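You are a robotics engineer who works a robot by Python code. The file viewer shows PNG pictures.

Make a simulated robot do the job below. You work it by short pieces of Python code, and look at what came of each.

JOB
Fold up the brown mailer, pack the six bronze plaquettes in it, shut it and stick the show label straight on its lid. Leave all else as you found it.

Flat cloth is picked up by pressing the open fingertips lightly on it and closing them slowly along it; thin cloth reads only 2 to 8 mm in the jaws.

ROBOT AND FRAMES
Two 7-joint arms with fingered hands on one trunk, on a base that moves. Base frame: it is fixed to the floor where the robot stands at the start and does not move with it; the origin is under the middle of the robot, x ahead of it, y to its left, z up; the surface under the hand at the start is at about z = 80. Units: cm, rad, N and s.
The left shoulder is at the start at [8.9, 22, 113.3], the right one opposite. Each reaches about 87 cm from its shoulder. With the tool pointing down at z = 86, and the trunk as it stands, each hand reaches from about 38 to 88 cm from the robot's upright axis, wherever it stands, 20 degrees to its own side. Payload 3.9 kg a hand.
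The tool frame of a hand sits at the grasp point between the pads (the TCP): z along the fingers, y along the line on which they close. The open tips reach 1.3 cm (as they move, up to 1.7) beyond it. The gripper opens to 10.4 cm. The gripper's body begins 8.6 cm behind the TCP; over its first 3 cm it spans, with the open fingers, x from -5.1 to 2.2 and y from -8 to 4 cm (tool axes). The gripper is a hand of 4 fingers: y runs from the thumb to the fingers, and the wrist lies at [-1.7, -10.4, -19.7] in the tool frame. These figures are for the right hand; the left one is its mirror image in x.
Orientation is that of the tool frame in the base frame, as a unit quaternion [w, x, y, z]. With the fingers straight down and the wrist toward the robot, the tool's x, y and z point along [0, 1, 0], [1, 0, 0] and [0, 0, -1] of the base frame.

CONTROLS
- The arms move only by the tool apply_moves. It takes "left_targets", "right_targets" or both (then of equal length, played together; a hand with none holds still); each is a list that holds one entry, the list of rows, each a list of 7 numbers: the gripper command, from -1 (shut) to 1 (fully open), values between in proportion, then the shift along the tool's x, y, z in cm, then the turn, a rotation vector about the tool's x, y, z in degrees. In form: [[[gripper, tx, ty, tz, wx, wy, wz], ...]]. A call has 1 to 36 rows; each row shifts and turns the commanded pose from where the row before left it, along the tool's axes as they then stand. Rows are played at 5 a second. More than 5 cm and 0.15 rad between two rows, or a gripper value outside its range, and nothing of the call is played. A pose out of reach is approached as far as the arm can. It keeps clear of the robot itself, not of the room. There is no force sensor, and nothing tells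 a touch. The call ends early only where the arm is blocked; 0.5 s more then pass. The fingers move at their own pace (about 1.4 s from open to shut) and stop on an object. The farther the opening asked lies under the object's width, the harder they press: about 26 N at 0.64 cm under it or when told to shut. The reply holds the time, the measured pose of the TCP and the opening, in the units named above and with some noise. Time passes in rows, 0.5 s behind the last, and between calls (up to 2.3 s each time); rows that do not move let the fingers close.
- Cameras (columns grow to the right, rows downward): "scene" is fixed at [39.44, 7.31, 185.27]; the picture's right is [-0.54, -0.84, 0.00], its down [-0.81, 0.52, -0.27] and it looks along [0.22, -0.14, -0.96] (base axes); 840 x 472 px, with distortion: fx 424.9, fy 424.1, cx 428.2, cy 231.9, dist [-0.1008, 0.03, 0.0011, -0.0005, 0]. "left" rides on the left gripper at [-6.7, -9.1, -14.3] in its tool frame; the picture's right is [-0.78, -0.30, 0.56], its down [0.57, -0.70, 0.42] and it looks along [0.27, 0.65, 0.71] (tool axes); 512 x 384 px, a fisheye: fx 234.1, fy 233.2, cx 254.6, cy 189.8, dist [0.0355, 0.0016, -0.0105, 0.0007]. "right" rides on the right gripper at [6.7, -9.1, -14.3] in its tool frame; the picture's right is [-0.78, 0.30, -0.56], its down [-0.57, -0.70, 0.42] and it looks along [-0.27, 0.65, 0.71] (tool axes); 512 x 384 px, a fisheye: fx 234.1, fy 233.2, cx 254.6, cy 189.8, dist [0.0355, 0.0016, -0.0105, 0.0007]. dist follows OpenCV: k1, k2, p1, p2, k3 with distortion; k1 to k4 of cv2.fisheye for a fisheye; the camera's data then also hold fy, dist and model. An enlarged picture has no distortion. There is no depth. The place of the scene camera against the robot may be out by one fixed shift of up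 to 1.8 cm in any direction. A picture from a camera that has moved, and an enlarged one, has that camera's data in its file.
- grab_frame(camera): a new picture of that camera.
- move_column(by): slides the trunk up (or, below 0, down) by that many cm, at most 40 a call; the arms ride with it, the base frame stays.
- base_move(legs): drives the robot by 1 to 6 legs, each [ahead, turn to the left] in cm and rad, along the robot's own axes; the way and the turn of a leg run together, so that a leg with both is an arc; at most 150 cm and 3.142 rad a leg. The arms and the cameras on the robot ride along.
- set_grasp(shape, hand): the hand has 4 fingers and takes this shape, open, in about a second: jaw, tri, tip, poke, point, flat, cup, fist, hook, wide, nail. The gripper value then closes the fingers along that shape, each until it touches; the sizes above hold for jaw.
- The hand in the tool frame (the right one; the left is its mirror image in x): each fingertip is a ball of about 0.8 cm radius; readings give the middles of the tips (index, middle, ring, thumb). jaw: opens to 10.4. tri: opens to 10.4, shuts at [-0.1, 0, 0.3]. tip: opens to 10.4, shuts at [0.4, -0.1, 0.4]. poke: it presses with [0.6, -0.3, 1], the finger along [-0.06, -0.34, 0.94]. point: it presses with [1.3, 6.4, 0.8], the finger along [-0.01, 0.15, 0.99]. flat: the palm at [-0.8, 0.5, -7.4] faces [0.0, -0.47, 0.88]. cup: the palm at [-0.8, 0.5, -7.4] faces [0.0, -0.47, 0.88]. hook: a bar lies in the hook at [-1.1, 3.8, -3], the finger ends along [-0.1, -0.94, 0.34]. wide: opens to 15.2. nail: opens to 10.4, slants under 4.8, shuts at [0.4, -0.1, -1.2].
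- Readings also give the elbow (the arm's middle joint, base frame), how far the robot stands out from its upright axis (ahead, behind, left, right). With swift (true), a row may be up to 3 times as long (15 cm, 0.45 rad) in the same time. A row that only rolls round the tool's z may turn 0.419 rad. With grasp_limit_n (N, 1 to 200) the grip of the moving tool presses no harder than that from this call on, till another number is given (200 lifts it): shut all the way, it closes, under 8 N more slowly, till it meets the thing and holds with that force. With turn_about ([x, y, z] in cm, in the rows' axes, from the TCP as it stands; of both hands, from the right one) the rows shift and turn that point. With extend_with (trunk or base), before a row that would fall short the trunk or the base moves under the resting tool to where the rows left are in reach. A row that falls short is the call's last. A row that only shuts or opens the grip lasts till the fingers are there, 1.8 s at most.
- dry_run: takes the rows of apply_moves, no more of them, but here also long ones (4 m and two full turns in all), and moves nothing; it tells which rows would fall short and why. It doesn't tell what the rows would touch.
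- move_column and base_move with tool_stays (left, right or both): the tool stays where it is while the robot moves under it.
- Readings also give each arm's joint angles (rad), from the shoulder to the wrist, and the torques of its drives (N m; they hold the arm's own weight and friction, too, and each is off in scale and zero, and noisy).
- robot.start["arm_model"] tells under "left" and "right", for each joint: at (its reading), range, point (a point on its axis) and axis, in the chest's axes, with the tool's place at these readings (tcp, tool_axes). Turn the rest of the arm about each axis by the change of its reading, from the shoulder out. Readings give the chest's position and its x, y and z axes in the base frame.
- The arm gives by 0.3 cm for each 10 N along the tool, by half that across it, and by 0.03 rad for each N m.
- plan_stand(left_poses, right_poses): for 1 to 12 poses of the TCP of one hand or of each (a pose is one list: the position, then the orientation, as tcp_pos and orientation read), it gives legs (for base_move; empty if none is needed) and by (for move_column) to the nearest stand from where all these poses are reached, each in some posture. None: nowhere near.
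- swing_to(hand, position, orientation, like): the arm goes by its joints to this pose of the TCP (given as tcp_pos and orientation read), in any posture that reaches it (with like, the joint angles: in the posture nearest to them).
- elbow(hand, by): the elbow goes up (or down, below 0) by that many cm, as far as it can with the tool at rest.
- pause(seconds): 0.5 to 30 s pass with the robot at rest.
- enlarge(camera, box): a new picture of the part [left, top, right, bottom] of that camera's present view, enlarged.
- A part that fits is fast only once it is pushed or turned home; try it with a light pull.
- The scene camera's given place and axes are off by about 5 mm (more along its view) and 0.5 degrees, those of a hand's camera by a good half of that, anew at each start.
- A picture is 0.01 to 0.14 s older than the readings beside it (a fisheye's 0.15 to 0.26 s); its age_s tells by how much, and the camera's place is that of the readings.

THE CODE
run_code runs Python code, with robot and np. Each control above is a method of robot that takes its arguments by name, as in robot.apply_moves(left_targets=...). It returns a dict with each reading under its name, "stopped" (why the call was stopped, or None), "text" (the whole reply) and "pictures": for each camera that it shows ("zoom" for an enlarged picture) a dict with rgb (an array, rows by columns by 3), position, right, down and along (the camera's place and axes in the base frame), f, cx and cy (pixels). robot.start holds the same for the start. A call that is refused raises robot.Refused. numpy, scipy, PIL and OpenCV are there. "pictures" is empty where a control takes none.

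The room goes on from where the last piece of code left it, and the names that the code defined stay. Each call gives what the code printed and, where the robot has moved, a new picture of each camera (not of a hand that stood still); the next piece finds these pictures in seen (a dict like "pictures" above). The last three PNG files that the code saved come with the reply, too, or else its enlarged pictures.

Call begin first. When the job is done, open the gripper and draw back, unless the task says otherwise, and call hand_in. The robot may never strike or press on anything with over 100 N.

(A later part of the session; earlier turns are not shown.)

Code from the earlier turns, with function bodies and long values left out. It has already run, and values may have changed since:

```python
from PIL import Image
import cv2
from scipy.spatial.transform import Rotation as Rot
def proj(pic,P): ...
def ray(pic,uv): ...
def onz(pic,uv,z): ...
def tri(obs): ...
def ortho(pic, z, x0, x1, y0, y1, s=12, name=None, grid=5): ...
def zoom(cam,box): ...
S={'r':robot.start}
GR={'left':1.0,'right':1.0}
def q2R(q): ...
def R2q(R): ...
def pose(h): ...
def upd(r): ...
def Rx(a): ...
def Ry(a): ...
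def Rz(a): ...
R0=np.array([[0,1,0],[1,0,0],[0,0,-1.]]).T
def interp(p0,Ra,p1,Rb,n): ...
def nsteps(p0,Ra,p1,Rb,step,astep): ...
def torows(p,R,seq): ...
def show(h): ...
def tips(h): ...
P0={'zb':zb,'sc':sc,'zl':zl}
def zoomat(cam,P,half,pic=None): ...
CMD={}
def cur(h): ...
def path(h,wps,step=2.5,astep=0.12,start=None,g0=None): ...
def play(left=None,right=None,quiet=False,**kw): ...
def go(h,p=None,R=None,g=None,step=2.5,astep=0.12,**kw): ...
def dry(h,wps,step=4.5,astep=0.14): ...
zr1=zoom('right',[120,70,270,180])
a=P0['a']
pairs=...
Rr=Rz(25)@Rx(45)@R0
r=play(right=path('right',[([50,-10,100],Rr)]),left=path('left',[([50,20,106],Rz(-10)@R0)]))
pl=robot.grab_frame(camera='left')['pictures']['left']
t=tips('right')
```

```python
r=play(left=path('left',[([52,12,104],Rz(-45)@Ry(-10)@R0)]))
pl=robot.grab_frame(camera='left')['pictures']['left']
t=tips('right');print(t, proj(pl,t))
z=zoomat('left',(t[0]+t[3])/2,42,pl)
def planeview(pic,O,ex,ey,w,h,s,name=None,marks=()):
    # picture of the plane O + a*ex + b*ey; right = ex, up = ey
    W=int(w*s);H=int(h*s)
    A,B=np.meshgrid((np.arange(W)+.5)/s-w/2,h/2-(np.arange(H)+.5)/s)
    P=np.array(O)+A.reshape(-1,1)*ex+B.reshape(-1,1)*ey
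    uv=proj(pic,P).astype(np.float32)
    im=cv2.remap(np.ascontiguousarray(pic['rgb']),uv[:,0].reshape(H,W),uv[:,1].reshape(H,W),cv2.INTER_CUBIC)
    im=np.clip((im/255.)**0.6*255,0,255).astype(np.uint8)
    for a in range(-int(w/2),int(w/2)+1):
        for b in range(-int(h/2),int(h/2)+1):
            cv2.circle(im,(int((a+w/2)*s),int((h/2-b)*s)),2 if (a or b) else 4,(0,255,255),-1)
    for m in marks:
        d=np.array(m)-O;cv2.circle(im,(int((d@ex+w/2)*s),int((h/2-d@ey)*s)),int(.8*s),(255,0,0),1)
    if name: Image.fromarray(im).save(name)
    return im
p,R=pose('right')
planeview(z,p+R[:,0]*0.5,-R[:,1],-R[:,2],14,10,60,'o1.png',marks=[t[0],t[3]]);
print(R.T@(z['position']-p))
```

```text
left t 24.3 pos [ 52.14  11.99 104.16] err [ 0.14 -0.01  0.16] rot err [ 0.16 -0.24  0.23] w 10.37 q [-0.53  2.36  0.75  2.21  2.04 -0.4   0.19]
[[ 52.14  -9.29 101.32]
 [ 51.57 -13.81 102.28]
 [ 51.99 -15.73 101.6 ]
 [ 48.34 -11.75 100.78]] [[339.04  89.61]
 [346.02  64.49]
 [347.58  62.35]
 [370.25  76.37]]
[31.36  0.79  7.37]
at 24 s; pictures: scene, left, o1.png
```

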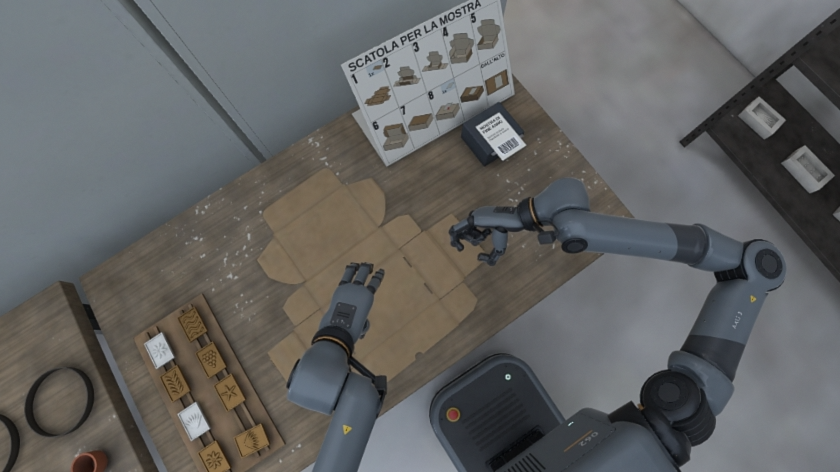

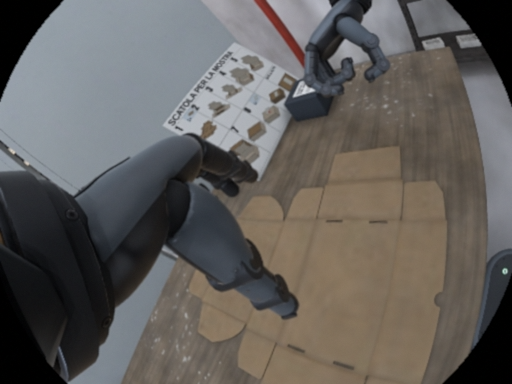

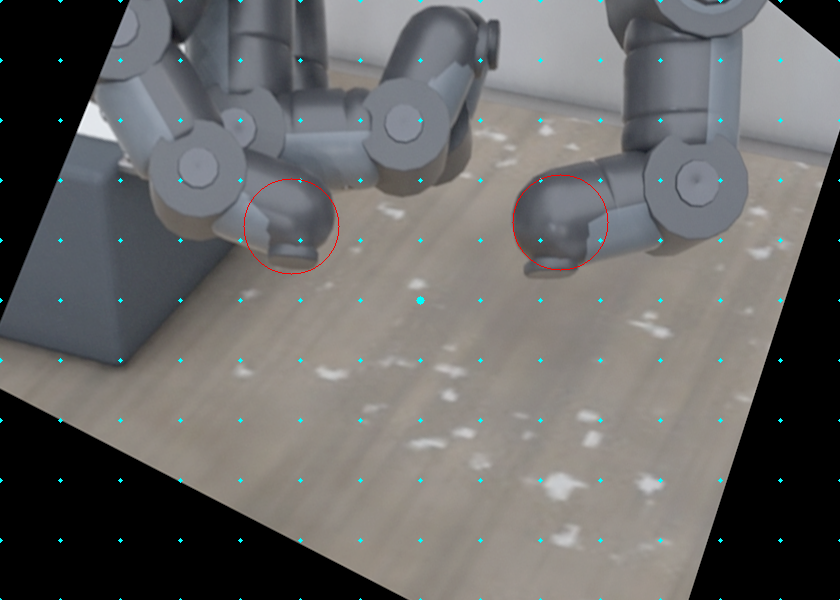

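```python
VIEWS=[]
def snap(h,targets,half=85):
    r=robot.grab_frame(camera=h);pic=r['pictures'][h];upd(r)
    p,R=pose(h)
    for T in targets:
        u,v=proj(pic,T)[0]
        if 20<u<492 and 15<v<370:
            u=np.clip(u,half,512-half);v=np.clip(v,half,384-half)
            z=zoom(h,[u-half,v-half,u+half,v+half]);VIEWS.append((h,z,p.copy(),R.copy()))
r=play(left=path('left',[([42,45,112],R0)]),right=path('right',[([48,-40,108],R0)]))
SCZ=[]
sc=robot.grab_frame(camera='scene')['pictures']['scene']
for T in [[50,-25,80],[55,10,80],[80,10,80],[80,38,80],[45,35,80],[72,-18,80]]:
    SCZ.append(zoomat('scene',T,110,sc))
TG=[[50,-28,80],[55,-3,80],[55,25,80],[82,38,80],[85,5,80]]
for p,R in [([52,-32,98],R0),([52,-18,100],Rz(45)@R0),([62,-8,102],Rz(-25)@R0),([50,-25,100],Rz(20)@Rx(30)@R0),([65,0,100],Rz(60)@R0),([62,-20,98],Ry(20)@Rz(10)@R0)]:
    go('right',p,R,step=4,quiet=True);robot.pause(seconds=0.6);snap('right',TG)
go('right',[48,-40,108],R0,step=4)
for p,R in [([55,45,100],R0),([52,30,100],Rz(-45)@R0),([62,15,102],Rz(25)@R0),([50,32,100],Rz(-20)@Rx(-30)@R0),([65,5,100],Rz(-60)@R0),([62,25,98],Ry(20)@Rz(-10)@R0)]:
    go('left',p,R,step=4,quiet=True);robot.pause(seconds=0.6);snap('left',TG)
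go('left',[42,45,112],R0,step=4)
print(len(VIEWS),[v[0][0] for v in VIEWS])
Image.fromarray(np.zeros((8,8,3),np.uint8)).save('o1.png')
```

```text
left t 27.8 pos [ 42.    45.01 112.12] err [0.   0.01 0.12] rot err [-0.08  0.24  0.16] w 10.37 q [-0.37  1.42  1.    2.16  1.57 -1.59  0.39]
right t 27.8 pos [ 48.02 -39.84 108.03] err [0.02 0.16 0.03] rot err [ 0.    0.32 -0.16] w 3.06 q [ 0.67  2.37 -0.56  2.23  2.   -0.77  0.44]
right t 45.9 pos [ 47.87 -40.05 108.06] err [-0.13 -0.05  0.06] rot err [-0.16  0.   -0.16] w 3.06 q [ 0.66  2.38 -0.56  2.23  2.01 -0.75  0.43]
['left hand out of reach, approached as far as the arm can: row 10 (row 10: joint 1, 2 at its end (1 is at the shoulder); short by 0.8 cm and 0.052 rad)']
['left hand out of reach, approached as far as the arm can: row 6 (row 6: joint 1, 2 at its end (1 is at the shoulder); short by 2.0 cm and 0.052 rad)']
left t 62.9 pos [ 34.77  55.95 109.64] err [-7.23 10.95 -2.36] rot err [-6.65  6.33  3.16] w 10.38 q [-0.6   1.3   1.22  1.93  1.69 -1.69  0.12]
48 ['r', 'r', 'r', 'r', 'r', 'r', 'r', 'r', 'r', 'r', 'r', 'r', 'r', 'r', 'r', 'r', 'r', 'r', 'r', 'r', 'r', 'r', 'r', 'l', 'l', 'l', 'l', 'l', 'l', 'l', 'l', 'l', 'l', 'l', 'l', 'l', 'l', 'l', 'l', 'l', 'l', 'l', 'l', 'l', 'l', 'l', 'l', 'l']
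at 63 s; pictures: scene, right, left, o1.png
```

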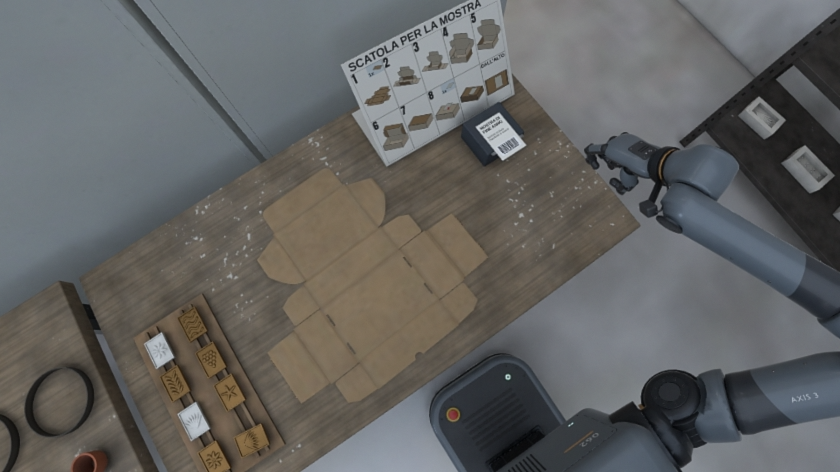

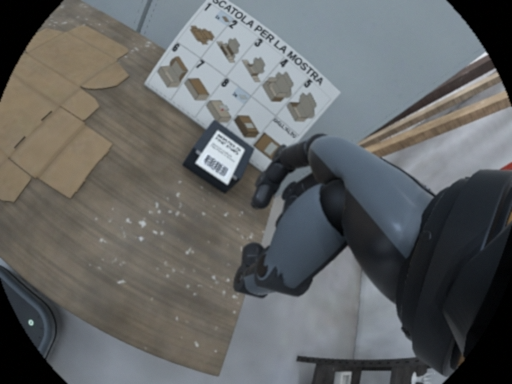

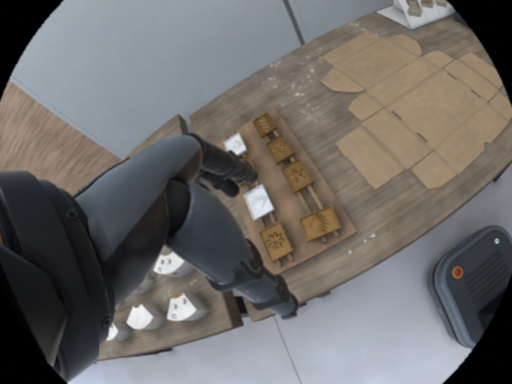

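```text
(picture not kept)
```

```python
CMD.pop('left',None)
class Short(Exception): pass
def play(left=None,right=None,quiet=False,tol=2.0,**kw):
    seqs={h:list(s) for h,s in (('left',left),('right',right)) if s}
    n=max(len(s) for s in seqs.values())
    for s in seqs.values():
        while len(s)<n: s.append(s[-1])
    for i in range(0,n,36):
        a={}
        for h,s in seqs.items():
            p,R=cur(h);a[h+'_targets']=[torows(p,R,s[i:i+36])]
        r=upd(robot.apply_moves(**a,**kw))
        for h,s in seqs.items():
            e=s[i:i+36][-1];CMD[h]=(e[0].copy(),e[1].copy());GR[h]=e[2]
        extra=[l for l in r['text'].split('\n') if not any(l.startswith(k) for k in('time','left_','right_','trunk','robot x','stands','chest','left joints','right joints','at '))]
        if extra: print(extra)
        bad=r['stopped'] or any('out of reach' in l or 'short' in l or 'blocked' in l for l in extra) or any(np.linalg.norm(pose(h)[0]-CMD[h][0])>tol for h in seqs)
        if bad:
            print('STOPPED',r['stopped'])
            for h in seqs:
                print(h,'wanted',CMD[h][0]);CMD.pop(h,None);show(h)
            raise Short()
    if not quiet:
        for h in seqs:
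            p,R=pose(h);e=seqs[h][-1]
            print(h,'t',r['time'],'pos',p,'err',p-e[0],'rot err',np.degrees(Rot.from_matrix(R@e[1].T).as_rotvec()),'w',r[h+'_width'],'q',np.array(r[h+'_joint angles']))
    return r
def orth_raw(pic,z,x0,x1,y0,y1,s):
    W=int((y1-y0)*s);H=int((x1-x0)*s)
    Y,X=np.meshgrid(y1-(np.arange(W)+.5)/s,x1-(np.arange(H)+.5)/s)
    P=np.stack([X.ravel(),Y.ravel(),np.full(X.size,z)],-1)
    uv=proj(pic,P).astype(np.float32);fr=((P-pic['position'])@pic['along']>0).reshape(H,W)
    u=uv[:,0].reshape(H,W);v=uv[:,1].reshape(H,W)
    g=cv2.cvtColor(np.ascontiguousarray(pic['rgb']),cv2.COLOR_RGB2GRAY).astype(np.float32)
    im=cv2.remap(g,u,v,cv2.INTER_CUBIC)
    ok=fr&(u>1)&(v>1)&(u<g.shape[1]-2)&(v<g.shape[0]-2)
    return im,ok
X0,X1,Y0,Y1,SS=34,100,-50,46,12
refs=[orth_raw(z,79.9,X0,X1,Y0,Y1,SS) for z in SCZ]
# features in the scene views
feats=[];taken=np.zeros(refs[0][0].shape,bool)
for k,(im,ok) in enumerate(refs):
    m=cv2.erode(ok.astype(np.uint8),np.ones((41,41),np.uint8))&(~taken)
    pts=cv2.goodFeaturesToTrack(cv2.GaussianBlur(im,(0,0),1.2),60,0.03,20,mask=m.astype(np.uint8),blockSize=7)
    for u,v in pts.reshape(-1,2).astype(int):
        x=X1-(v+.5)/SS;y=Y1-(u+.5)/SS
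        if x>68 and y<-8: continue
        if u<35 or v<35 or u>im.shape[1]-35 or v>im.shape[0]-35: continue
        feats.append((k,u,v));cv2.circle(taken.view(np.uint8),(int(u),int(v)),15,1,-1)
OBS=[]
for vi,(h,z,p,R) in enumerate(VIEWS):
    im,ok=orth_raw(z,79.9,X0,X1,Y0,Y1,SS);im=cv2.GaussianBlur(im,(0,0),1)
    for fi,(k,u,v) in enumerate(feats):
        if not ok[v-30:v+31,u-30:u+31].all(): continue
        T=cv2.GaussianBlur(refs[k][0][v-14:v+15,u-14:u+15],(0,0),1)
        c=cv2.matchTemplate(im[v-30:v+31,u-30:u+31],T,cv2.TM_CCOEFF_NORMED)
        j,i=np.unravel_index(c.argmax(),c.shape)
        if c[j,i]<0.88 or i in(0,32) or j in(0,32): continue
        di=.5*(c[j,i-1]-c[j,i+1])/(c[j,i-1]-2*c[j,i]+c[j,i+1]);dj=.5*(c[j-1,i]-c[j+1,i])/(c[j-1,i]-2*c[j,i]+c[j+1,i])
        OBS.append((vi,fi,np.array([X1-(v+j+dj-16+.5)/SS,Y1-(u+i+di-16+.5)/SS,79.9])))
print(len(feats),len(OBS))
from scipy.optimize import least_squares
FP=np.array([[X1-(v+.5)/SS,Y1-(u+.5)/SS,79.9] for k,u,v in feats])
vi=np.array([o[0] for o in OBS]);fi=np.array([o[1] for o in OBS]);PP=np.array([o[2] for o in OBS])
Cc=np.array([VIEWS[i][1]['position'] for i in vi]);RR=np.array([VIEWS[i][3] for i in vi]);isl=np.array([VIEWS[i][0]=='left' for i in vi])
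Ds=FP[fi]-SCZ[0]['position'];Dt=np.einsum('nji,nj->ni',RR,PP-Cc)
onb=np.array([seen is not None and (lambda c:c[0]-c[2]>28)(cv2.blur(SCZ[feats[f][0]]['rgb'],(15,15))[tuple(proj(SCZ[feats[f][0]],FP[f])[0][::-1].astype(int))].astype(int)) for f in range(len(feats))])
def resid(x):
    zt=x[18]+onb[fi]*0.2
    c=SCZ[0]['position']+x[:3];d=Rot.from_rotvec(x[3:6]).apply(Ds);A=c+d*((zt-c[2])/d[:,2])[:,None]
    dp=np.where(isl[:,None],x[6:9],x[12:15]);dr=np.where(isl[:,None],x[9:12],x[15:18])
    c=Cc+np.einsum('nij,nj->ni',RR,dp);d=np.einsum('nij,nj->ni',RR,Rot.from_rotvec(dr).apply(Dt));B=c+d*((zt-c[:,2])/d[:,2])[:,None]
    return np.r_[(A-B)[:,:2].ravel()/0.08,x[:3]/1.2,x[3:6]/.009,x[6:9]/.3,x[9:12]/.005,x[12:15]/.3,x[15:18]/.005]
x=np.zeros(19);x[18]=79.9
sol=least_squares(resid,x,loss='soft_l1',x_scale=np.r_[[1]*3,[.01]*3,[1]*3,[.01]*3,[1]*3,[.01]*3,1]);CAL=sol.x
print(CAL[:3],np.degrees(CAL[3:6]),CAL[6:9],np.degrees(CAL[9:12]),CAL[12:15],np.degrees(CAL[15:18]),CAL[18])
print('median res',np.median(np.abs(resid(x)[:-18]))*.08,np.median(np.abs(resid(CAL)[:-18]))*.08,onb.sum())
```

```text
134 1113
[ 0.07 -0.52 -0.54] [0.04 0.32 0.1 ] [ 0.25 -0.49 -0.37] [-0.19 -0.22 -0.11] [ 0.06 -0.42 -0.4 ] [-0.2   0.17  0.14] 80.3113106242548
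median res 0.5765254843606278 0.06073240202935892 8
at 63 s; pictures: none, as the robot has not moved
```

```python
go('right',[55,-27,86],R0,step=3)
go('right',[55,-27,81],R0,step=1.5)
for z in np.arange(80.6,78.95,-0.15):
    r=go('right',[55,-27,z],quiet=True)
    t=tips('right')
    print(round(z,2),pose('right')[0],np.array(r['right_fingertips'])[[0,3]].ravel(),t[[0,3],2],np.array(r['right_joint torques']))
    if r['right_fingertips'][0][2]<-1.5 and r['right_fingertips'][3][2]<-1.5: break
```

```text
right t 65.1 pos [ 54.75 -26.9   86.18] err [-0.25  0.1   0.18] rot err [-0.24  0.08 -0.16] w 3.06 q [ 0.39  1.34 -0.63  2.2   0.72 -1.1   1.02]
right t 66.2 pos [ 54.93 -27.15  81.01] err [-0.07 -0.15  0.01] rot err [-0.16 -0.   -0.16] w 3.06 q [ 0.34  1.26 -0.69  2.13  0.59 -1.03  1.03]
80.6 [ 55.05 -27.13  80.63] [ 0.88  2.14 -1.23  0.04 -2.34 -1.29] [81.86 81.92] [11.41 10.96  9.65  2.57 -1.27  0.53  0.1 ]
80.45 [ 54.9  -27.22  80.57] [ 0.88  2.14 -1.23  0.04 -2.34 -1.29] [81.8  81.86] [11.33 11.02  9.74  2.63 -1.26  0.49  0.09]
80.3 [ 54.92 -27.08  80.32] [ 0.88  2.14 -1.23  0.04 -2.34 -1.29] [81.55 81.61] [12.31 10.46  9.19  2.69 -1.18  0.52  0.  ]
80.15 [ 54.95 -27.03  80.33] [ 0.88  2.14 -1.23  0.04 -2.34 -1.29] [81.56 81.62] [11.25 10.49  9.34  2.8  -1.3   0.54  0.06]
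80.0 [ 54.93 -27.1   79.99] [ 0.88  2.14 -1.23  0.04 -2.34 -1.29] [81.22 81.28] [10.95 10.55  9.13  2.89 -1.27  0.45  0.05]
79.85 [ 55.03 -27.02  79.77] [ 0.88  2.14 -1.23  0.04 -2.34 -1.29] [81.   81.06] [11.31 10.47  9.51  2.86 -1.3   0.52  0.08]
79.7 [ 54.9  -26.95  79.78] [ 0.88  2.14 -1.23  0.04 -2.34 -1.29] [81.01 81.07] [11.22 10.36  9.44  2.91 -1.25  0.44  0.03]
79.55 [ 55.   -27.08  79.57] [ 0.88  2.14 -1.23  0.04 -2.34 -1.29] [80.8  80.86] [11.7  10.53  9.11  2.61 -1.28  0.37  0.09]
79.4 [ 55.02 -27.14  79.68] [ 0.88  2.14 -1.23  0.04 -2.34 -1.29] [80.91 80.96] [11.   10.37  8.12  2.57 -1.    0.42 -0.01]
79.25 [ 55.04 -27.13  79.65] [ 0.88  2.14 -1.23 -0.01 -2.39 -1.41] [80.88 81.05] [ 9.72  9.86  7.97  2.61 -0.75  0.26  0.03]
79.1 [ 55.   -27.13  79.67] [ 0.88  2.14 -1.23 -0.05 -2.39 -1.23] [80.91 80.89] [ 7.78 10.    5.97  2.73 -0.2   0.12 -0.01]
at 72 s; pictures: scene, right
```

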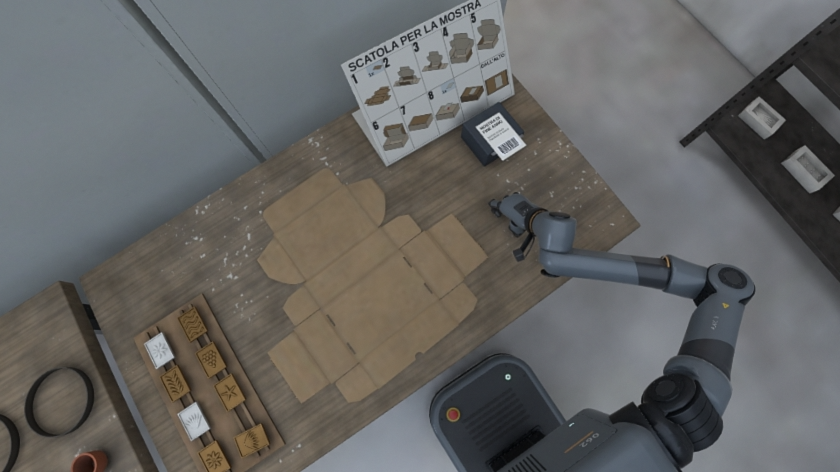

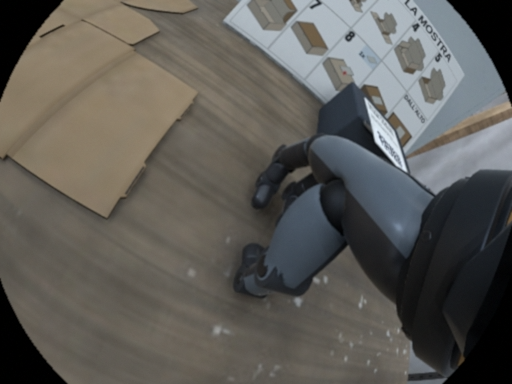

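```python
go('right',[55,-27,80.5])
sol=least_squares(lambda x:np.r_[resid(x),(x[18]-80.0)/0.02],CAL,loss='soft_l1',x_scale=np.r_[[1]*3,[.01]*3,[1]*3,[.01]*3,[1]*3,[.01]*3,1]);CAL=sol.x
print(CAL[:3],np.degrees(CAL[3:6]),CAL[6:9],np.degrees(CAL[9:12]),CAL[12:15],np.degrees(CAL[15:18]),CAL[18],np.median(np.abs(resid(CAL)[:-18]))*.08)
def fix(pic,cam,R=None):
    if pic.get('fixed'): return pic
    q=dict(pic);q['fixed']=True
    if cam=='scene':
        q['position']=pic['position']+CAL[:3];M=Rot.from_rotvec(CAL[3:6]).as_matrix()
    else:
        R=pose(cam)[1] if R is None else R
        o=6 if cam=='left' else 12
        q['position']=pic['position']+R@CAL[o:o+3];M=R@Rot.from_rotvec(CAL[o+3:o+6]).as_matrix()@R.T
    for k in('right','down','along'): q[k]=M@pic[k]
    return q
def grab(cam):
    r=upd(robot.grab_frame(camera=cam));return fix(r['pictures'][cam],cam)
def zat(cam,P,half,pic=None):
    pic=pic or grab(cam)
    return fix(zoomat(cam,P,half,pic),cam)
def mosaic(pics,O,ex,ey,w,h,s,name=None,grid=5,gam=0.8,lines=()):
    W=int(w*s);H=int(h*s)
    A,B=np.meshgrid((np.arange(W)+.5)/s-w/2,h/2-(np.arange(H)+.5)/s)
    P=np.array(O,float)+A.reshape(-1,1)*ex+B.reshape(-1,1)*ey
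    im=np.zeros((H,W,3),np.uint8)
    for pic in pics:
        uv=proj(pic,P).astype(np.float32);u=uv[:,0].reshape(H,W);v=uv[:,1].reshape(H,W)
        ok=(u>1)&(v>1)&(u<pic['rgb'].shape[1]-2)&(v<pic['rgb'].shape[0]-2)&((P-pic['position'])@pic['along']>0).reshape(H,W)
        im[ok]=cv2.remap(np.ascontiguousarray(pic['rgb']),u,v,cv2.INTER_CUBIC)[ok]
    im=np.clip((im/255.)**gam*255,0,255).astype(np.uint8)
    if grid:
        for a in range(-int(w/2/grid)*grid,int(w/2)+1,grid):
            cv2.putText(im,str(a),(int((a+w/2)*s)-6,12),0,.4,(255,255,0),1)
            for b in range(-int(h/2/grid)*grid,int(h/2)+1,grid):
                cv2.circle(im,(int((a+w/2)*s),int((h/2-b)*s)),1 if (a or b) else 3,(0,255,255),-1)
        for b in range(-int(h/2/grid)*grid,int(h/2)+1,grid): cv2.putText(im,str(b),(2,int((h/2-b)*s)+4),0,.4,(255,255,0),1)
    for L in lines:
        d=np.array(L,float)-O;pts=np.stack([(d@ex+w/2)*s,(h/2-d@ey)*s],-1)
        cv2.polylines(im,[(pts*16).astype(np.int32)],False,(255,0,0),1,cv2.LINE_AA,4)
    if name: Image.fromarray(im).save(name)
    return im
SCF=[fix(z,'scene') for z in SCZ]
A_=fix(P0['a'],'scene');B_=fix(P0['b'],'scene')
sl=[onz(A_,[[181,263],[173,269],[229,324],[221,330]],80.2).mean(0),onz(B_,[[661,141],[653,148],[708,206],[700,213]],80.2).mean(0)]
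print(sl)
BO=(sl[0]+sl[1])/2;BO[2]=80
print(BO)
th=np.radians(5.2)
eu=np.array([np.cos(th),np.sin(th),0]);ev=np.array([-np.sin(th),np.cos(th),0]);ez=np.array([0,0,1.])
mosaic([fix(P0['zb'],'scene')]+SCF[1:3]+[A_,B_],BO+ez*.2+eu*10,-ev,eu,62,62,20,'o1.png');
zz=zat('right',[56,-17,80],70)
```

```text
right t 73.3 pos [ 55.04 -27.18  80.57] err [ 0.04 -0.18  0.07] rot err [-0.16 -0.   -0.16] w 3.23 q [ 0.33  1.25 -0.7   2.12  0.58 -1.03  1.03]
[ 0.07 -0.52 -0.55] [0.04 0.33 0.1 ] [ 0.25 -0.49 -0.36] [-0.19 -0.22 -0.11] [ 0.06 -0.42 -0.38] [-0.2   0.17  0.14] 80.29969978098411 0.060903076208610685
[array([59.33, -0.04, 80.2 ]), array([48.72, 22.5 , 80.2 ])]
[54.03 11.23 80.  ]
at 73 s; pictures: scene, right, o1.png
```

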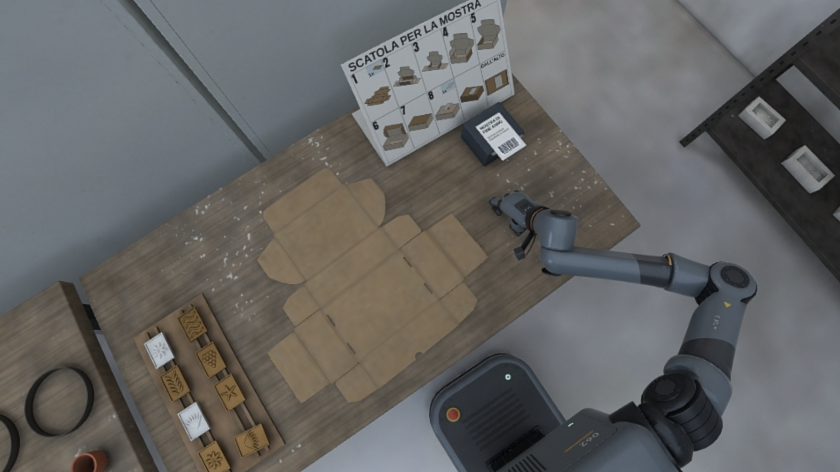

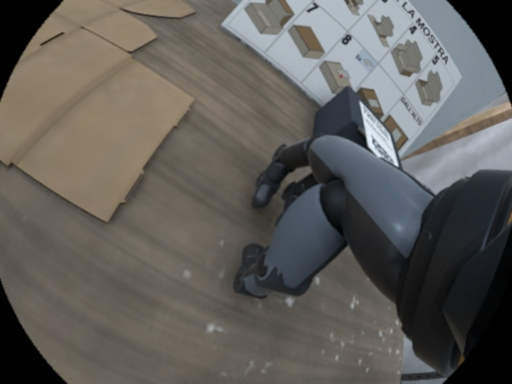

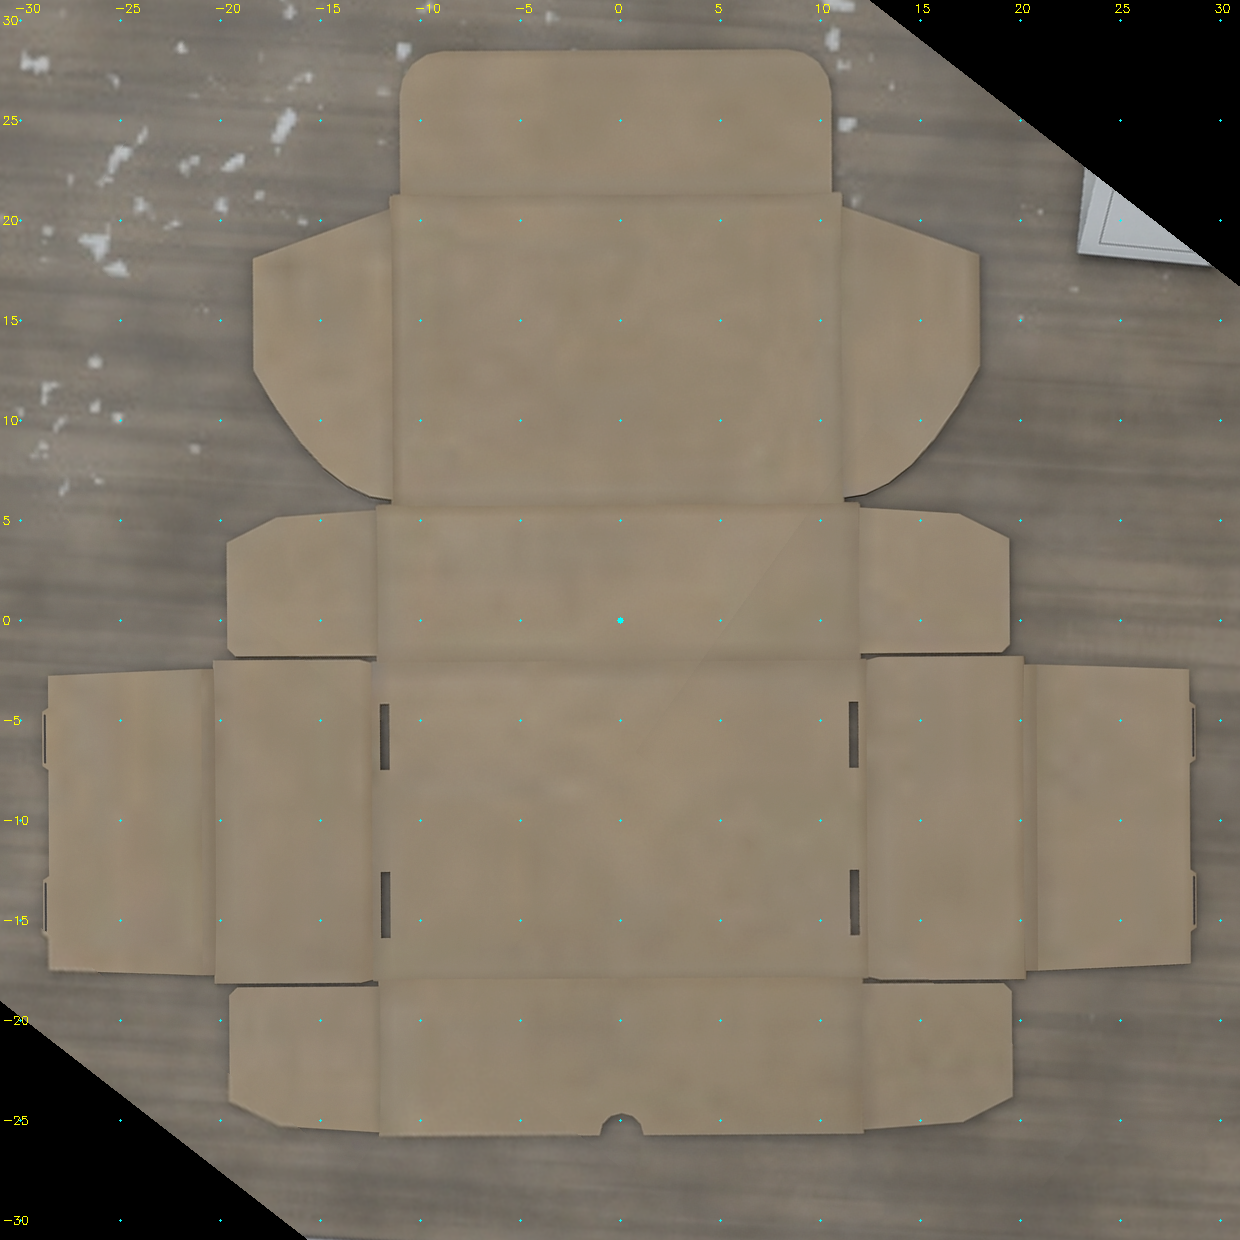

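```python
sol=least_squares(lambda x:resid(np.r_[x,80.05]),CAL[:18],loss='soft_l1',x_scale=np.r_[[1]*3,[.01]*3,[1]*3,[.01]*3,[1]*3,[.01]*3]);CAL=np.r_[sol.x,80.05]
print(CAL[:3],np.degrees(CAL[3:6]),CAL[6:9],np.degrees(CAL[9:12]),CAL[12:15],np.degrees(CAL[15:18]),CAL[18],np.median(np.abs(resid(CAL)[:-18]))*.08)
A_=fix(P0['a'],'scene');B_=fix(P0['b'],'scene')
sl=[onz(A_,[[181,263],[173,269],[229,324],[221,330]],80.2).mean(0),onz(B_,[[661,141],[653,148],[708,206],[700,213]],80.2).mean(0)]
BO=(sl[0]+sl[1])/2;BO[2]=80;print(BO,np.linalg.norm(sl[0]-sl[1]))
BX={'O':BO+np.array([0,0.1,0]),'th':5.55}
def BR(): return Rz(BX['th'])
def B(u,v,z=0): return BX['O']+BR()@np.array([u,v,z],float)
def toB(P): return (np.array(P,float)-BX['O'])@BR()
dry('left',[([50,25,100],R0),(B(0,3,8),BR()@R0),(B(0,3,1),None)])
dry('right',[(B(0,-30,6),BR()@Rz(90)@R0),(B(0,-27,0),None),(B(0,-22,14),None),(B(0,-8,14),None)])
show('left')
```

```text
[ 0.11 -0.66 -0.72] [0.11 0.35 0.13] [ 0.23 -0.49 -0.18] [-0.16 -0.16 -0.16] [ 0.09 -0.41 -0.15] [-0.21  0.08  0.13] 80.05 0.06445416464082854
[53.99 11.22 80.  ] 24.87481815509344
left every row is in reach
left fingertips at the last pose, as now bent (base frame): [[59.7, 13.6, 81.0], [59.5, 15.9, 80.9], [59.3, 18.2, 81.3], [47.7, 13.6, 81.2]]
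right every row is in reach
right fingertips at the last pose, as now bent (base frame): [[53.6, 5.5, 95.1], [55.9, 3.2, 98.5], [57.8, 3.0, 99.3], [55.0, 0.9, 95.3]]
left t 73.3 pos [ 34.8   55.91 109.64] x [-0.06  0.99 -0.11] y [ 0.99  0.05 -0.12] z [-0.11 -0.12 -0.99] w 10.38 q [-0.602, 1.306, 1.215, 1.923, 1.688, -1.689, 0.119] elb [-0.67, 50.11, 109.91]
at 73 s; pictures: scene
```

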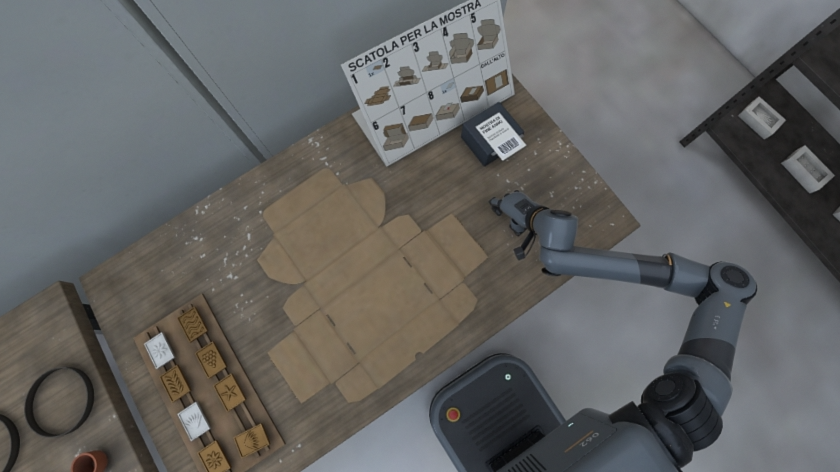

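```python
go('right',[55,-27,88])
r=play(right=path('right',[([50,-10,100],Rr)],3),left=path('left',[([50,30,105],R0),([52,12,104],Rz(-50)@Ry(-15)@R0)],3))
def grip(h,g,n=3,**kw): return play(**{h:path(h,[(None,None,g,1),(None,None,g,n)])},quiet=True,**kw)
def shape(h,s):
    r=upd(robot.set_grasp(shape=s,hand=h));GR[h]=1.0;return r
ims=[];TIPS={}
def sideview(tag,w=18,h=16,s=22,cz=-4,half=75):
    p,R=pose('right');O=p+R[:,2]*cz
    z=zat('left',O,half);p,R=pose('right');O=p+R[:,2]*cz+R[:,0]*.5
    im=planeview(z,O,-R[:,1],-R[:,2],w,h,s)
    cv2.putText(im,tag,(5,15),0,.5,(255,0,0),1);TIPS[tag]=S['r']['right_fingertips'];print(tag,S['r']['right_width'],TIPS[tag]);return im
for g in [-0.8,-0.15,0.0,0.12,0.25,0.5]:
    grip('right',g);ims.append(sideview('nail %g'%g,14,6,40,-1,45))
Image.fromarray(np.vstack([np.hstack(ims[i:i+2]) for i in(0,2,4)])).save('o1.png')
ims=[]
for s_,gs in [('jaw',[1,0,-1]),('poke',[1]),('point',[1]),('flat',[1,0]),('hook',[1]),('tip',[-1])]:
    shape('right',s_)
    for g in gs:
        grip('right',g);ims.append(sideview('%s %g'%(s_,g),24,18,16,-6,95))
Image.fromarray(np.vstack([np.hstack(ims[i:i+3]) for i in(0,3,6)])).save('o2.png')
```

```text
right t 74.3 pos [ 54.78 -27.08  88.06] err [-0.22 -0.08  0.06] rot err [-0.08 -0.08 -0.16] w 3.23 q [ 0.42  1.38 -0.6   2.23  0.79 -1.12  1.02]
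left t 78.6 pos [ 52.07  11.86 104.44] err [ 0.07 -0.14  0.44] rot err [-0.23 -0.14 -0.14] w 10.38 q [-0.79  2.23  0.98  2.2   2.05 -0.4   0.01]
right t 78.6 pos [ 49.88 -10.14 100.  ] err [-0.12 -0.14  0.  ] rot err [-0.33  0.25  0.08] w 3.23 q [ 0.48  1.21 -0.3   2.2   1.74 -0.96  0.67]
nail -0.8 0.9 [[0.78, 1.17, -1.2], [-1.19, -0.28, -4.63], [-3.03, -0.7, -5.5], [0.04, -1.4, -1.27]]
nail -0.15 4.38 [[1.06, 2.85, -1.17], [-1.19, -0.28, -4.63], [-3.03, -0.7, -5.5], [0.0, -3.14, -1.3]]
nail 0 5.22 [[0.98, 3.09, -0.85], [-1.19, -0.28, -4.63], [-3.03, -0.7, -5.5], [0.05, -3.48, -1.01]]
nail 0.12 5.82 [[1.0, 3.63, -0.55], [-1.19, -0.28, -4.63], [-3.03, -0.7, -5.5], [-0.04, -3.77, -0.68]]
nail 0.25 6.52 [[1.14, 3.97, 0.01], [-1.19, -0.28, -4.63], [-3.03, -0.7, -5.5], [-0.12, -4.08, -0.15]]
nail 0.5 7.95 [[1.15, 4.5, 0.41], [-1.19, -0.28, -4.63], [-3.03, -0.7, -5.5], [-0.01, -4.81, 0.28]]
jaw 1 10.18 [[1.29, 5.94, 0.24], [-1.1, 5.97, 0.41], [-3.5, 5.98, 0.08], [-0.04, -5.99, 0.12]]
jaw 0 5.17 [[1.05, 3.35, 0.37], [-1.08, 3.43, 0.5], [-3.24, 3.4, 0.09], [0.0, -3.55, 0.31]]
jaw -1 0.0 [[0.71, 0.69, 0.38], [-1.12, 0.25, 0.45], [-3.0, 0.39, 0.04], [0.09, -0.1, 0.22]]
poke 1 0.0 [[0.53, -1.59, -0.41], [-1.12, -0.41, -4.52], [-2.99, -0.75, -5.37], [1.83, 0.1, -3.47]]
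point 1 9.6 [[1.3, 6.31, 0.01], [-1.09, -0.73, -5.6], [-3.01, -0.99, -6.18], [1.94, 3.0, -2.62]]
flat 1 9.6 [[1.67, 9.51, -2.54], [-1.14, 10.62, -1.88], [-3.94, 9.75, -2.35], [4.07, 5.53, -4.7]]
flat 0 9.6 [[1.67, 9.51, -2.54], [-1.14, 10.62, -1.88], [-3.94, 9.75, -2.35], [4.07, 5.53, -4.7]]
hook 1 3.97 [[1.0, 3.33, -1.59], [-1.13, 3.73, -1.09], [-3.24, 3.21, -1.53], [5.02, 4.85, -4.16]]
tip -1 0.0 [[0.63, -0.96, -0.11], [-1.17, -0.3, -4.93], [-2.98, -0.69, -6.01], [-0.46, 0.39, -0.21]]
at 116 s; pictures: scene, right, left, o1.png, o2.png
```

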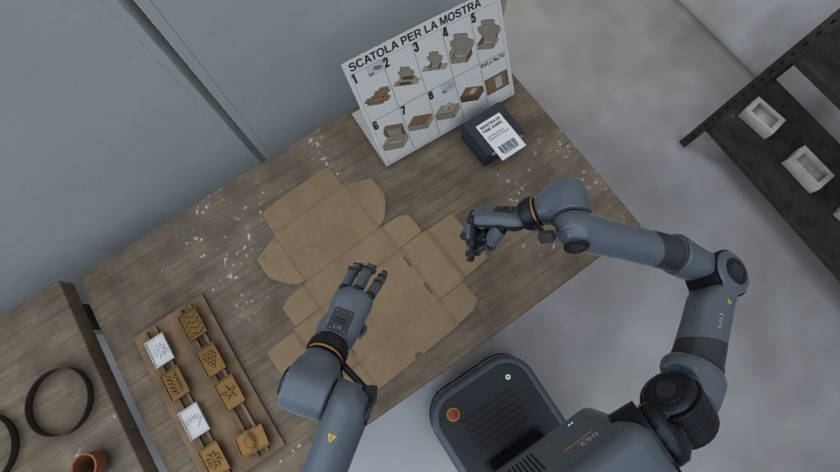

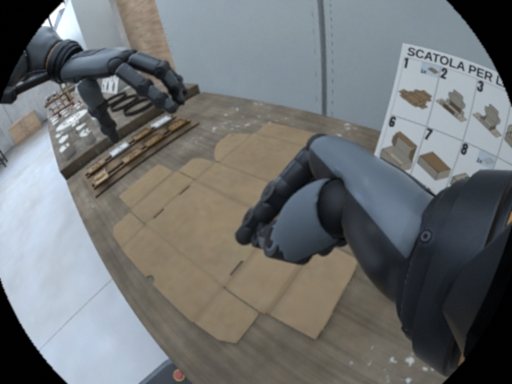

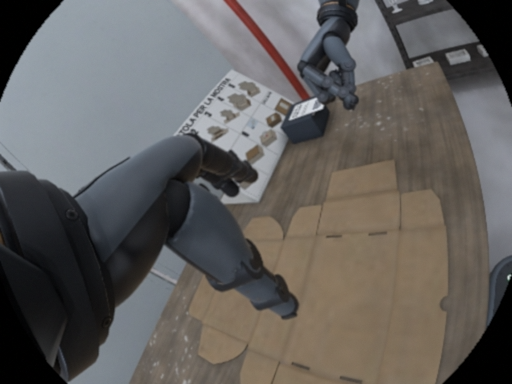

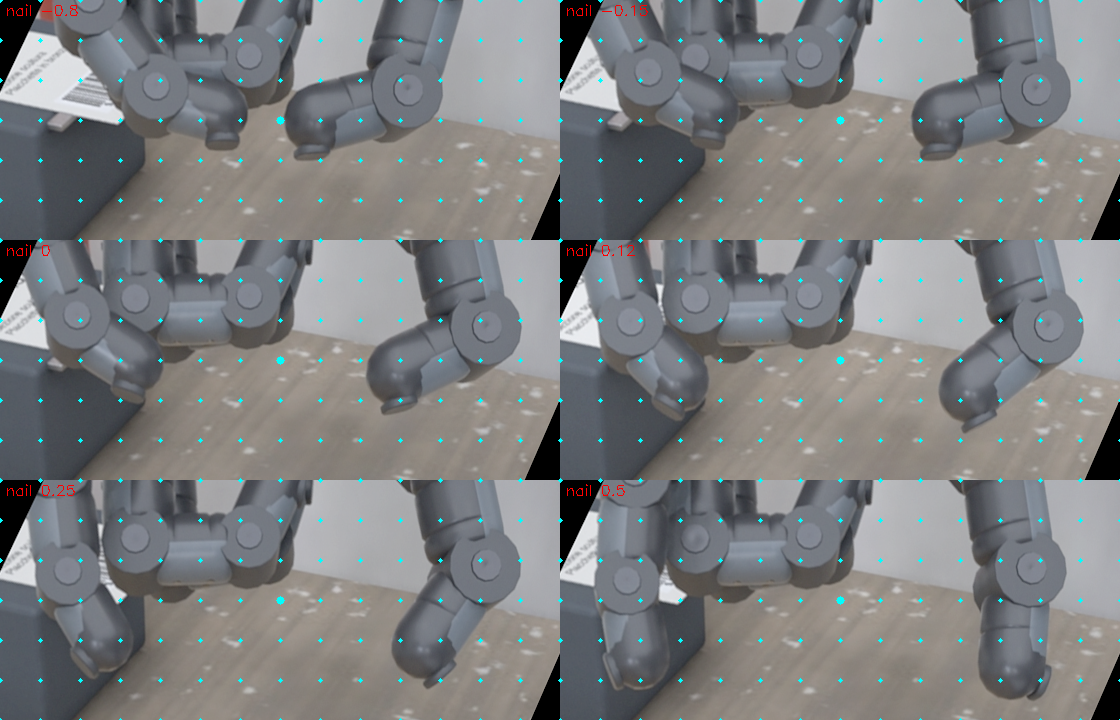

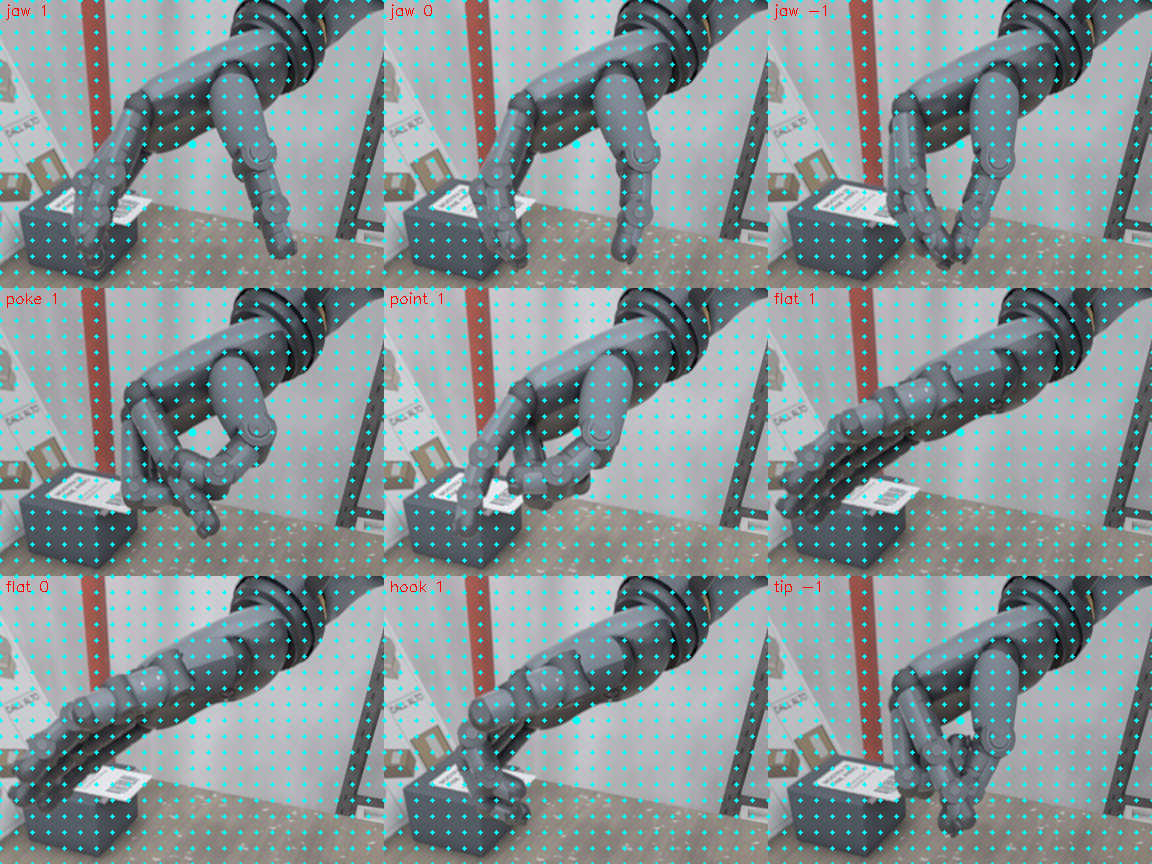

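```python
shape('right','nail');grip('right',0.0)
def at(P,R,off): return np.array(P,float)-R@np.array(off,float)
TH0=np.array([0.05,-3.48,-1.0])
Rn=BR()@Rx(10)@Rz(90)@R0
RL=BR()@Ry(-1.5)@R0
play(right=path('right',[(at(B(0,-30.5,5),Rn,TH0),Rn)],3),left=path('left',[(B(0,5,12),RL),(B(0,5,3),RL)],3))
go('left',B(0,5,1.0),step=0.7)
print(tips('left'),S['r']['right_fingertips'])
TH0=np.array(S['r']['right_fingertips'][3])
go('right',at(B(0,-30.3,1.6),Rn,TH0),step=1)
for z in [1.2,1.05,0.9,0.75]:
    r=go('right',at(B(0,-30.3,z),Rn,TH0),quiet=True);print(z,toB(tips('right')[3]),np.array(r['right_joint torques']))
z=zat('right',B(0,-29,0),60)
```

```text
['left hand out of reach, approached as far as the arm can: row 11 (row 11: joint 1, 2 at its end (1 is at the shoulder); short by 0.5 cm and 0.0 rad)']
STOPPED None
left wanted [53.51 16.3  83.  ]
left t 121.8 pos [53.43 16.21 86.67] x [-0.1   1.   -0.01] y [1.   0.1  0.03] z [ 0.03 -0.   -1.  ] w 10.38 q [-1.147, 2.564, 0.831, 2.194, 0.757, -0.808, 1.911] elb [24.03, 40.01, 125.32]
right wanted [ 56.64 -15.44  84.62]
right t 121.8 pos [ 56.04 -15.05  85.85] x [-1.   -0.01  0.07] y [0.   0.98 0.19] z [-0.07  0.19 -0.98] w 5.22 q [0.675, 0.862, -0.473, 1.62, 1.803, -1.407, -0.956] elb [25.97, -41.13, 99.83]
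Traceback (most recent call last):
  File "code19", line 7, in <module>
    play(right=path('right',[(at(B(0,-30.5,5),Rn,TH0),Rn)],3),left=path('left',[(B(0,5,12),RL),(B(0,5,3),RL)],3))
    ~~~~^^^^^^^^^^^^^^^^^^^^^^^^^^^^^^^^^^^^^^^^^^^^^^^^^^^^^^^^^^^^^^^^^^^^^^^^^^^^^^^^^^^^^^^^^^^^^^^^^^^^^^^^^
  File "code14", line 23, in play
    raise Short()
Short
at 122 s; pictures: scene, right, left
```

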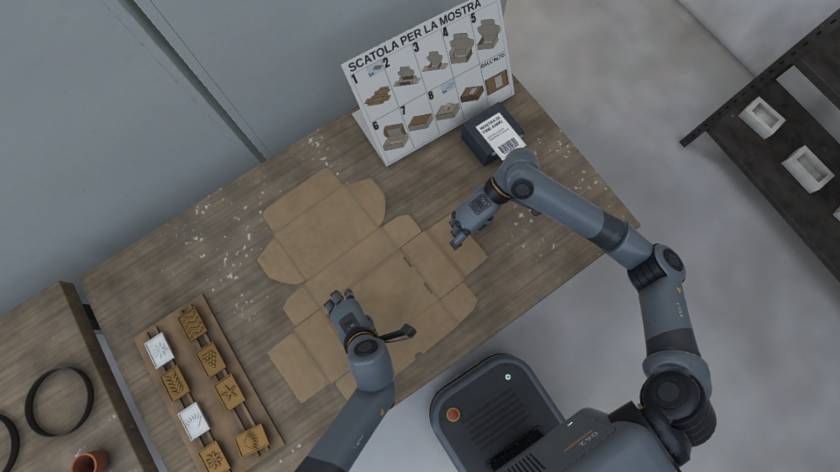

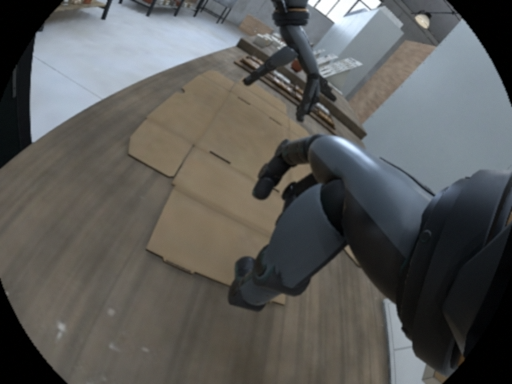

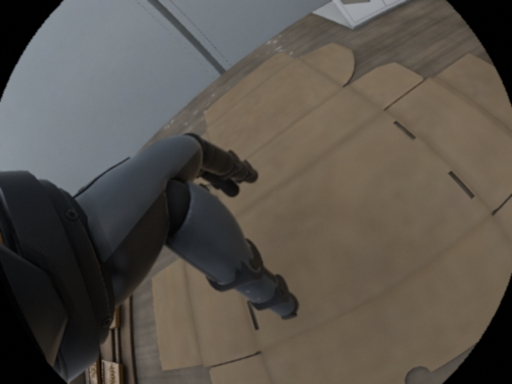

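```python
AM=robot.start['arm_model']
def fk(h,q,chest=None,full=False):
    m=AM[h];Rm=np.eye(3);t=np.zeros(3);pts=[];axs=[]
    for i in range(7):
        a=np.array(m['axis'][i]);a/=np.linalg.norm(a);c=np.array(m['point'][i])
        pts.append(Rm@c+t);axs.append(Rm@a)
        Ri=Rot.from_rotvec(a*(q[i]-m['at'][i])).as_matrix()
        t=Rm@(c-Ri@c)+t;Rm=Rm@Ri
    cp=np.array(S['r']['chest position']) if chest is None else np.array(chest);CR=np.array(S['r']['chest axes']).T
    p=cp+CR@(Rm@np.array(m['tcp'])+t);R=CR@Rm@np.array(m['tool_axes']).T
    if full: return p,R,cp+np.array(pts)@CR.T,np.array(axs)@CR.T
    return p,R
def jac(h,q,chest=None):
    p,R,pts,axs=fk(h,q,chest,True)
    return np.vstack([np.cross(axs,p-pts).T,axs.T])
for h in('left','right'):
    p,R,pts,_=fk(h,S['r'][h+'_joint angles'],full=True);print(p-pose(h)[0],np.degrees(Rot.from_matrix(R@pose(h)[1].T).as_rotvec()),pts[3],S['r'][h+'_elbow'])
RG=np.array(AM['left']['range'])
def ik(h,p,R,q0,chest=None,it=80,center=0.15):
    q=np.array(q0,float);mid=RG.mean(1);hw=(RG[:,1]-RG[:,0])/2
    for k in range(it):
        p1,R1=fk(h,q,chest);e=np.r_[(p-p1)/30,Rot.from_matrix(R@R1.T).as_rotvec()]
        J=jac(h,q,chest);J[:3]/=30
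        Jp=J.T@np.linalg.inv(J@J.T+1e-4*np.eye(6))
        s=(q-mid)/hw
        dq=Jp@e+(np.eye(7)-Jp@J)@(-center*s**3/hw*3)*(k<it-8)
        q=np.clip(q+dq/max(1,np.abs(dq).max()/.3),RG[:,0],RG[:,1])
    p1,R1=fk(h,q,chest)
    return q,np.linalg.norm(p-p1)+30*np.linalg.norm(Rot.from_matrix(R@R1.T).as_rotvec()),np.minimum(q-RG[:,0],RG[:,1]-q).min()
def iks(h,p,R,chest=None,n=8,pr=True):
    rs=np.random.RandomState(0);out=[]
    for k in range(n):
        q0=[[.6,1.0,-.5,1.9,1.,-1.2,.8],S['r'][h+'_joint angles']][k] if k<2 else RG[:,0]+(RG[:,1]-RG[:,0])*(.15+.7*rs.rand(7))
        q,e,m=ik(h,np.array(p,float),R,q0,chest)
        if e<.1 and not any(np.abs(q-o[0]).max()<.25 for o in out): out.append((q,m))
    if pr:
        for q,m in out: print(h,q,'margin %.2f'%m,'elbow',fk(h,q,chest,True)[2][3])
    return out
o=iks('left',B(0,5,12),RL);o=iks('left',B(0,5,1),RL)
```

```text
[-0.09  0.04  0.  ] [ 0.06  0.06 -0.01] [ 24.35  39.99 125.59] [24.03, 40.01, 125.32]
[0.05 0.01 0.04] [ 0.09 -0.04  0.01] [ 26.11 -41.08  99.53] [25.97, -41.13, 99.83]
left [ 0.85  1.25 -0.96  2.34  0.72 -1.41  1.39] margin 0.17 elbow [ 23.81  46.56 108.78]
left [-0.91  2.54  0.76  2.25  0.97 -0.79  1.8 ] margin 0.03 elbow [ 22.09  39.54 129.05]
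left [ 0.33 -0.31  0.22  2.24  2.83  1.78  2.91] margin 0.03 elbow [18.13 13.54 86.53]
left [ 0.59  0.99 -0.67  2.3   0.57 -1.6   1.19] margin 0.21 elbow [ 23.13  43.92 100.15]
left [ 1.47  1.38 -1.4   2.06 -2.05  1.13 -1.89] margin 0.46 elbow [ 25.13  45.26 119.91]
left [ 0.43  0.93 -0.82  2.17  0.31 -1.38  1.22] margin 0.34 elbow [19.97 43.33 96.28]
left [ 0.25  0.63 -0.59  2.13  0.14 -1.48  0.93] margin 0.38 elbow [16.71 37.54 89.16]
left [ 1.29  1.25 -1.49  2.   -2.33  1.04 -1.72] margin 0.52 elbow [ 27.59  44.19 115.12]
at 122 s; pictures: none, as the robot has not moved
```

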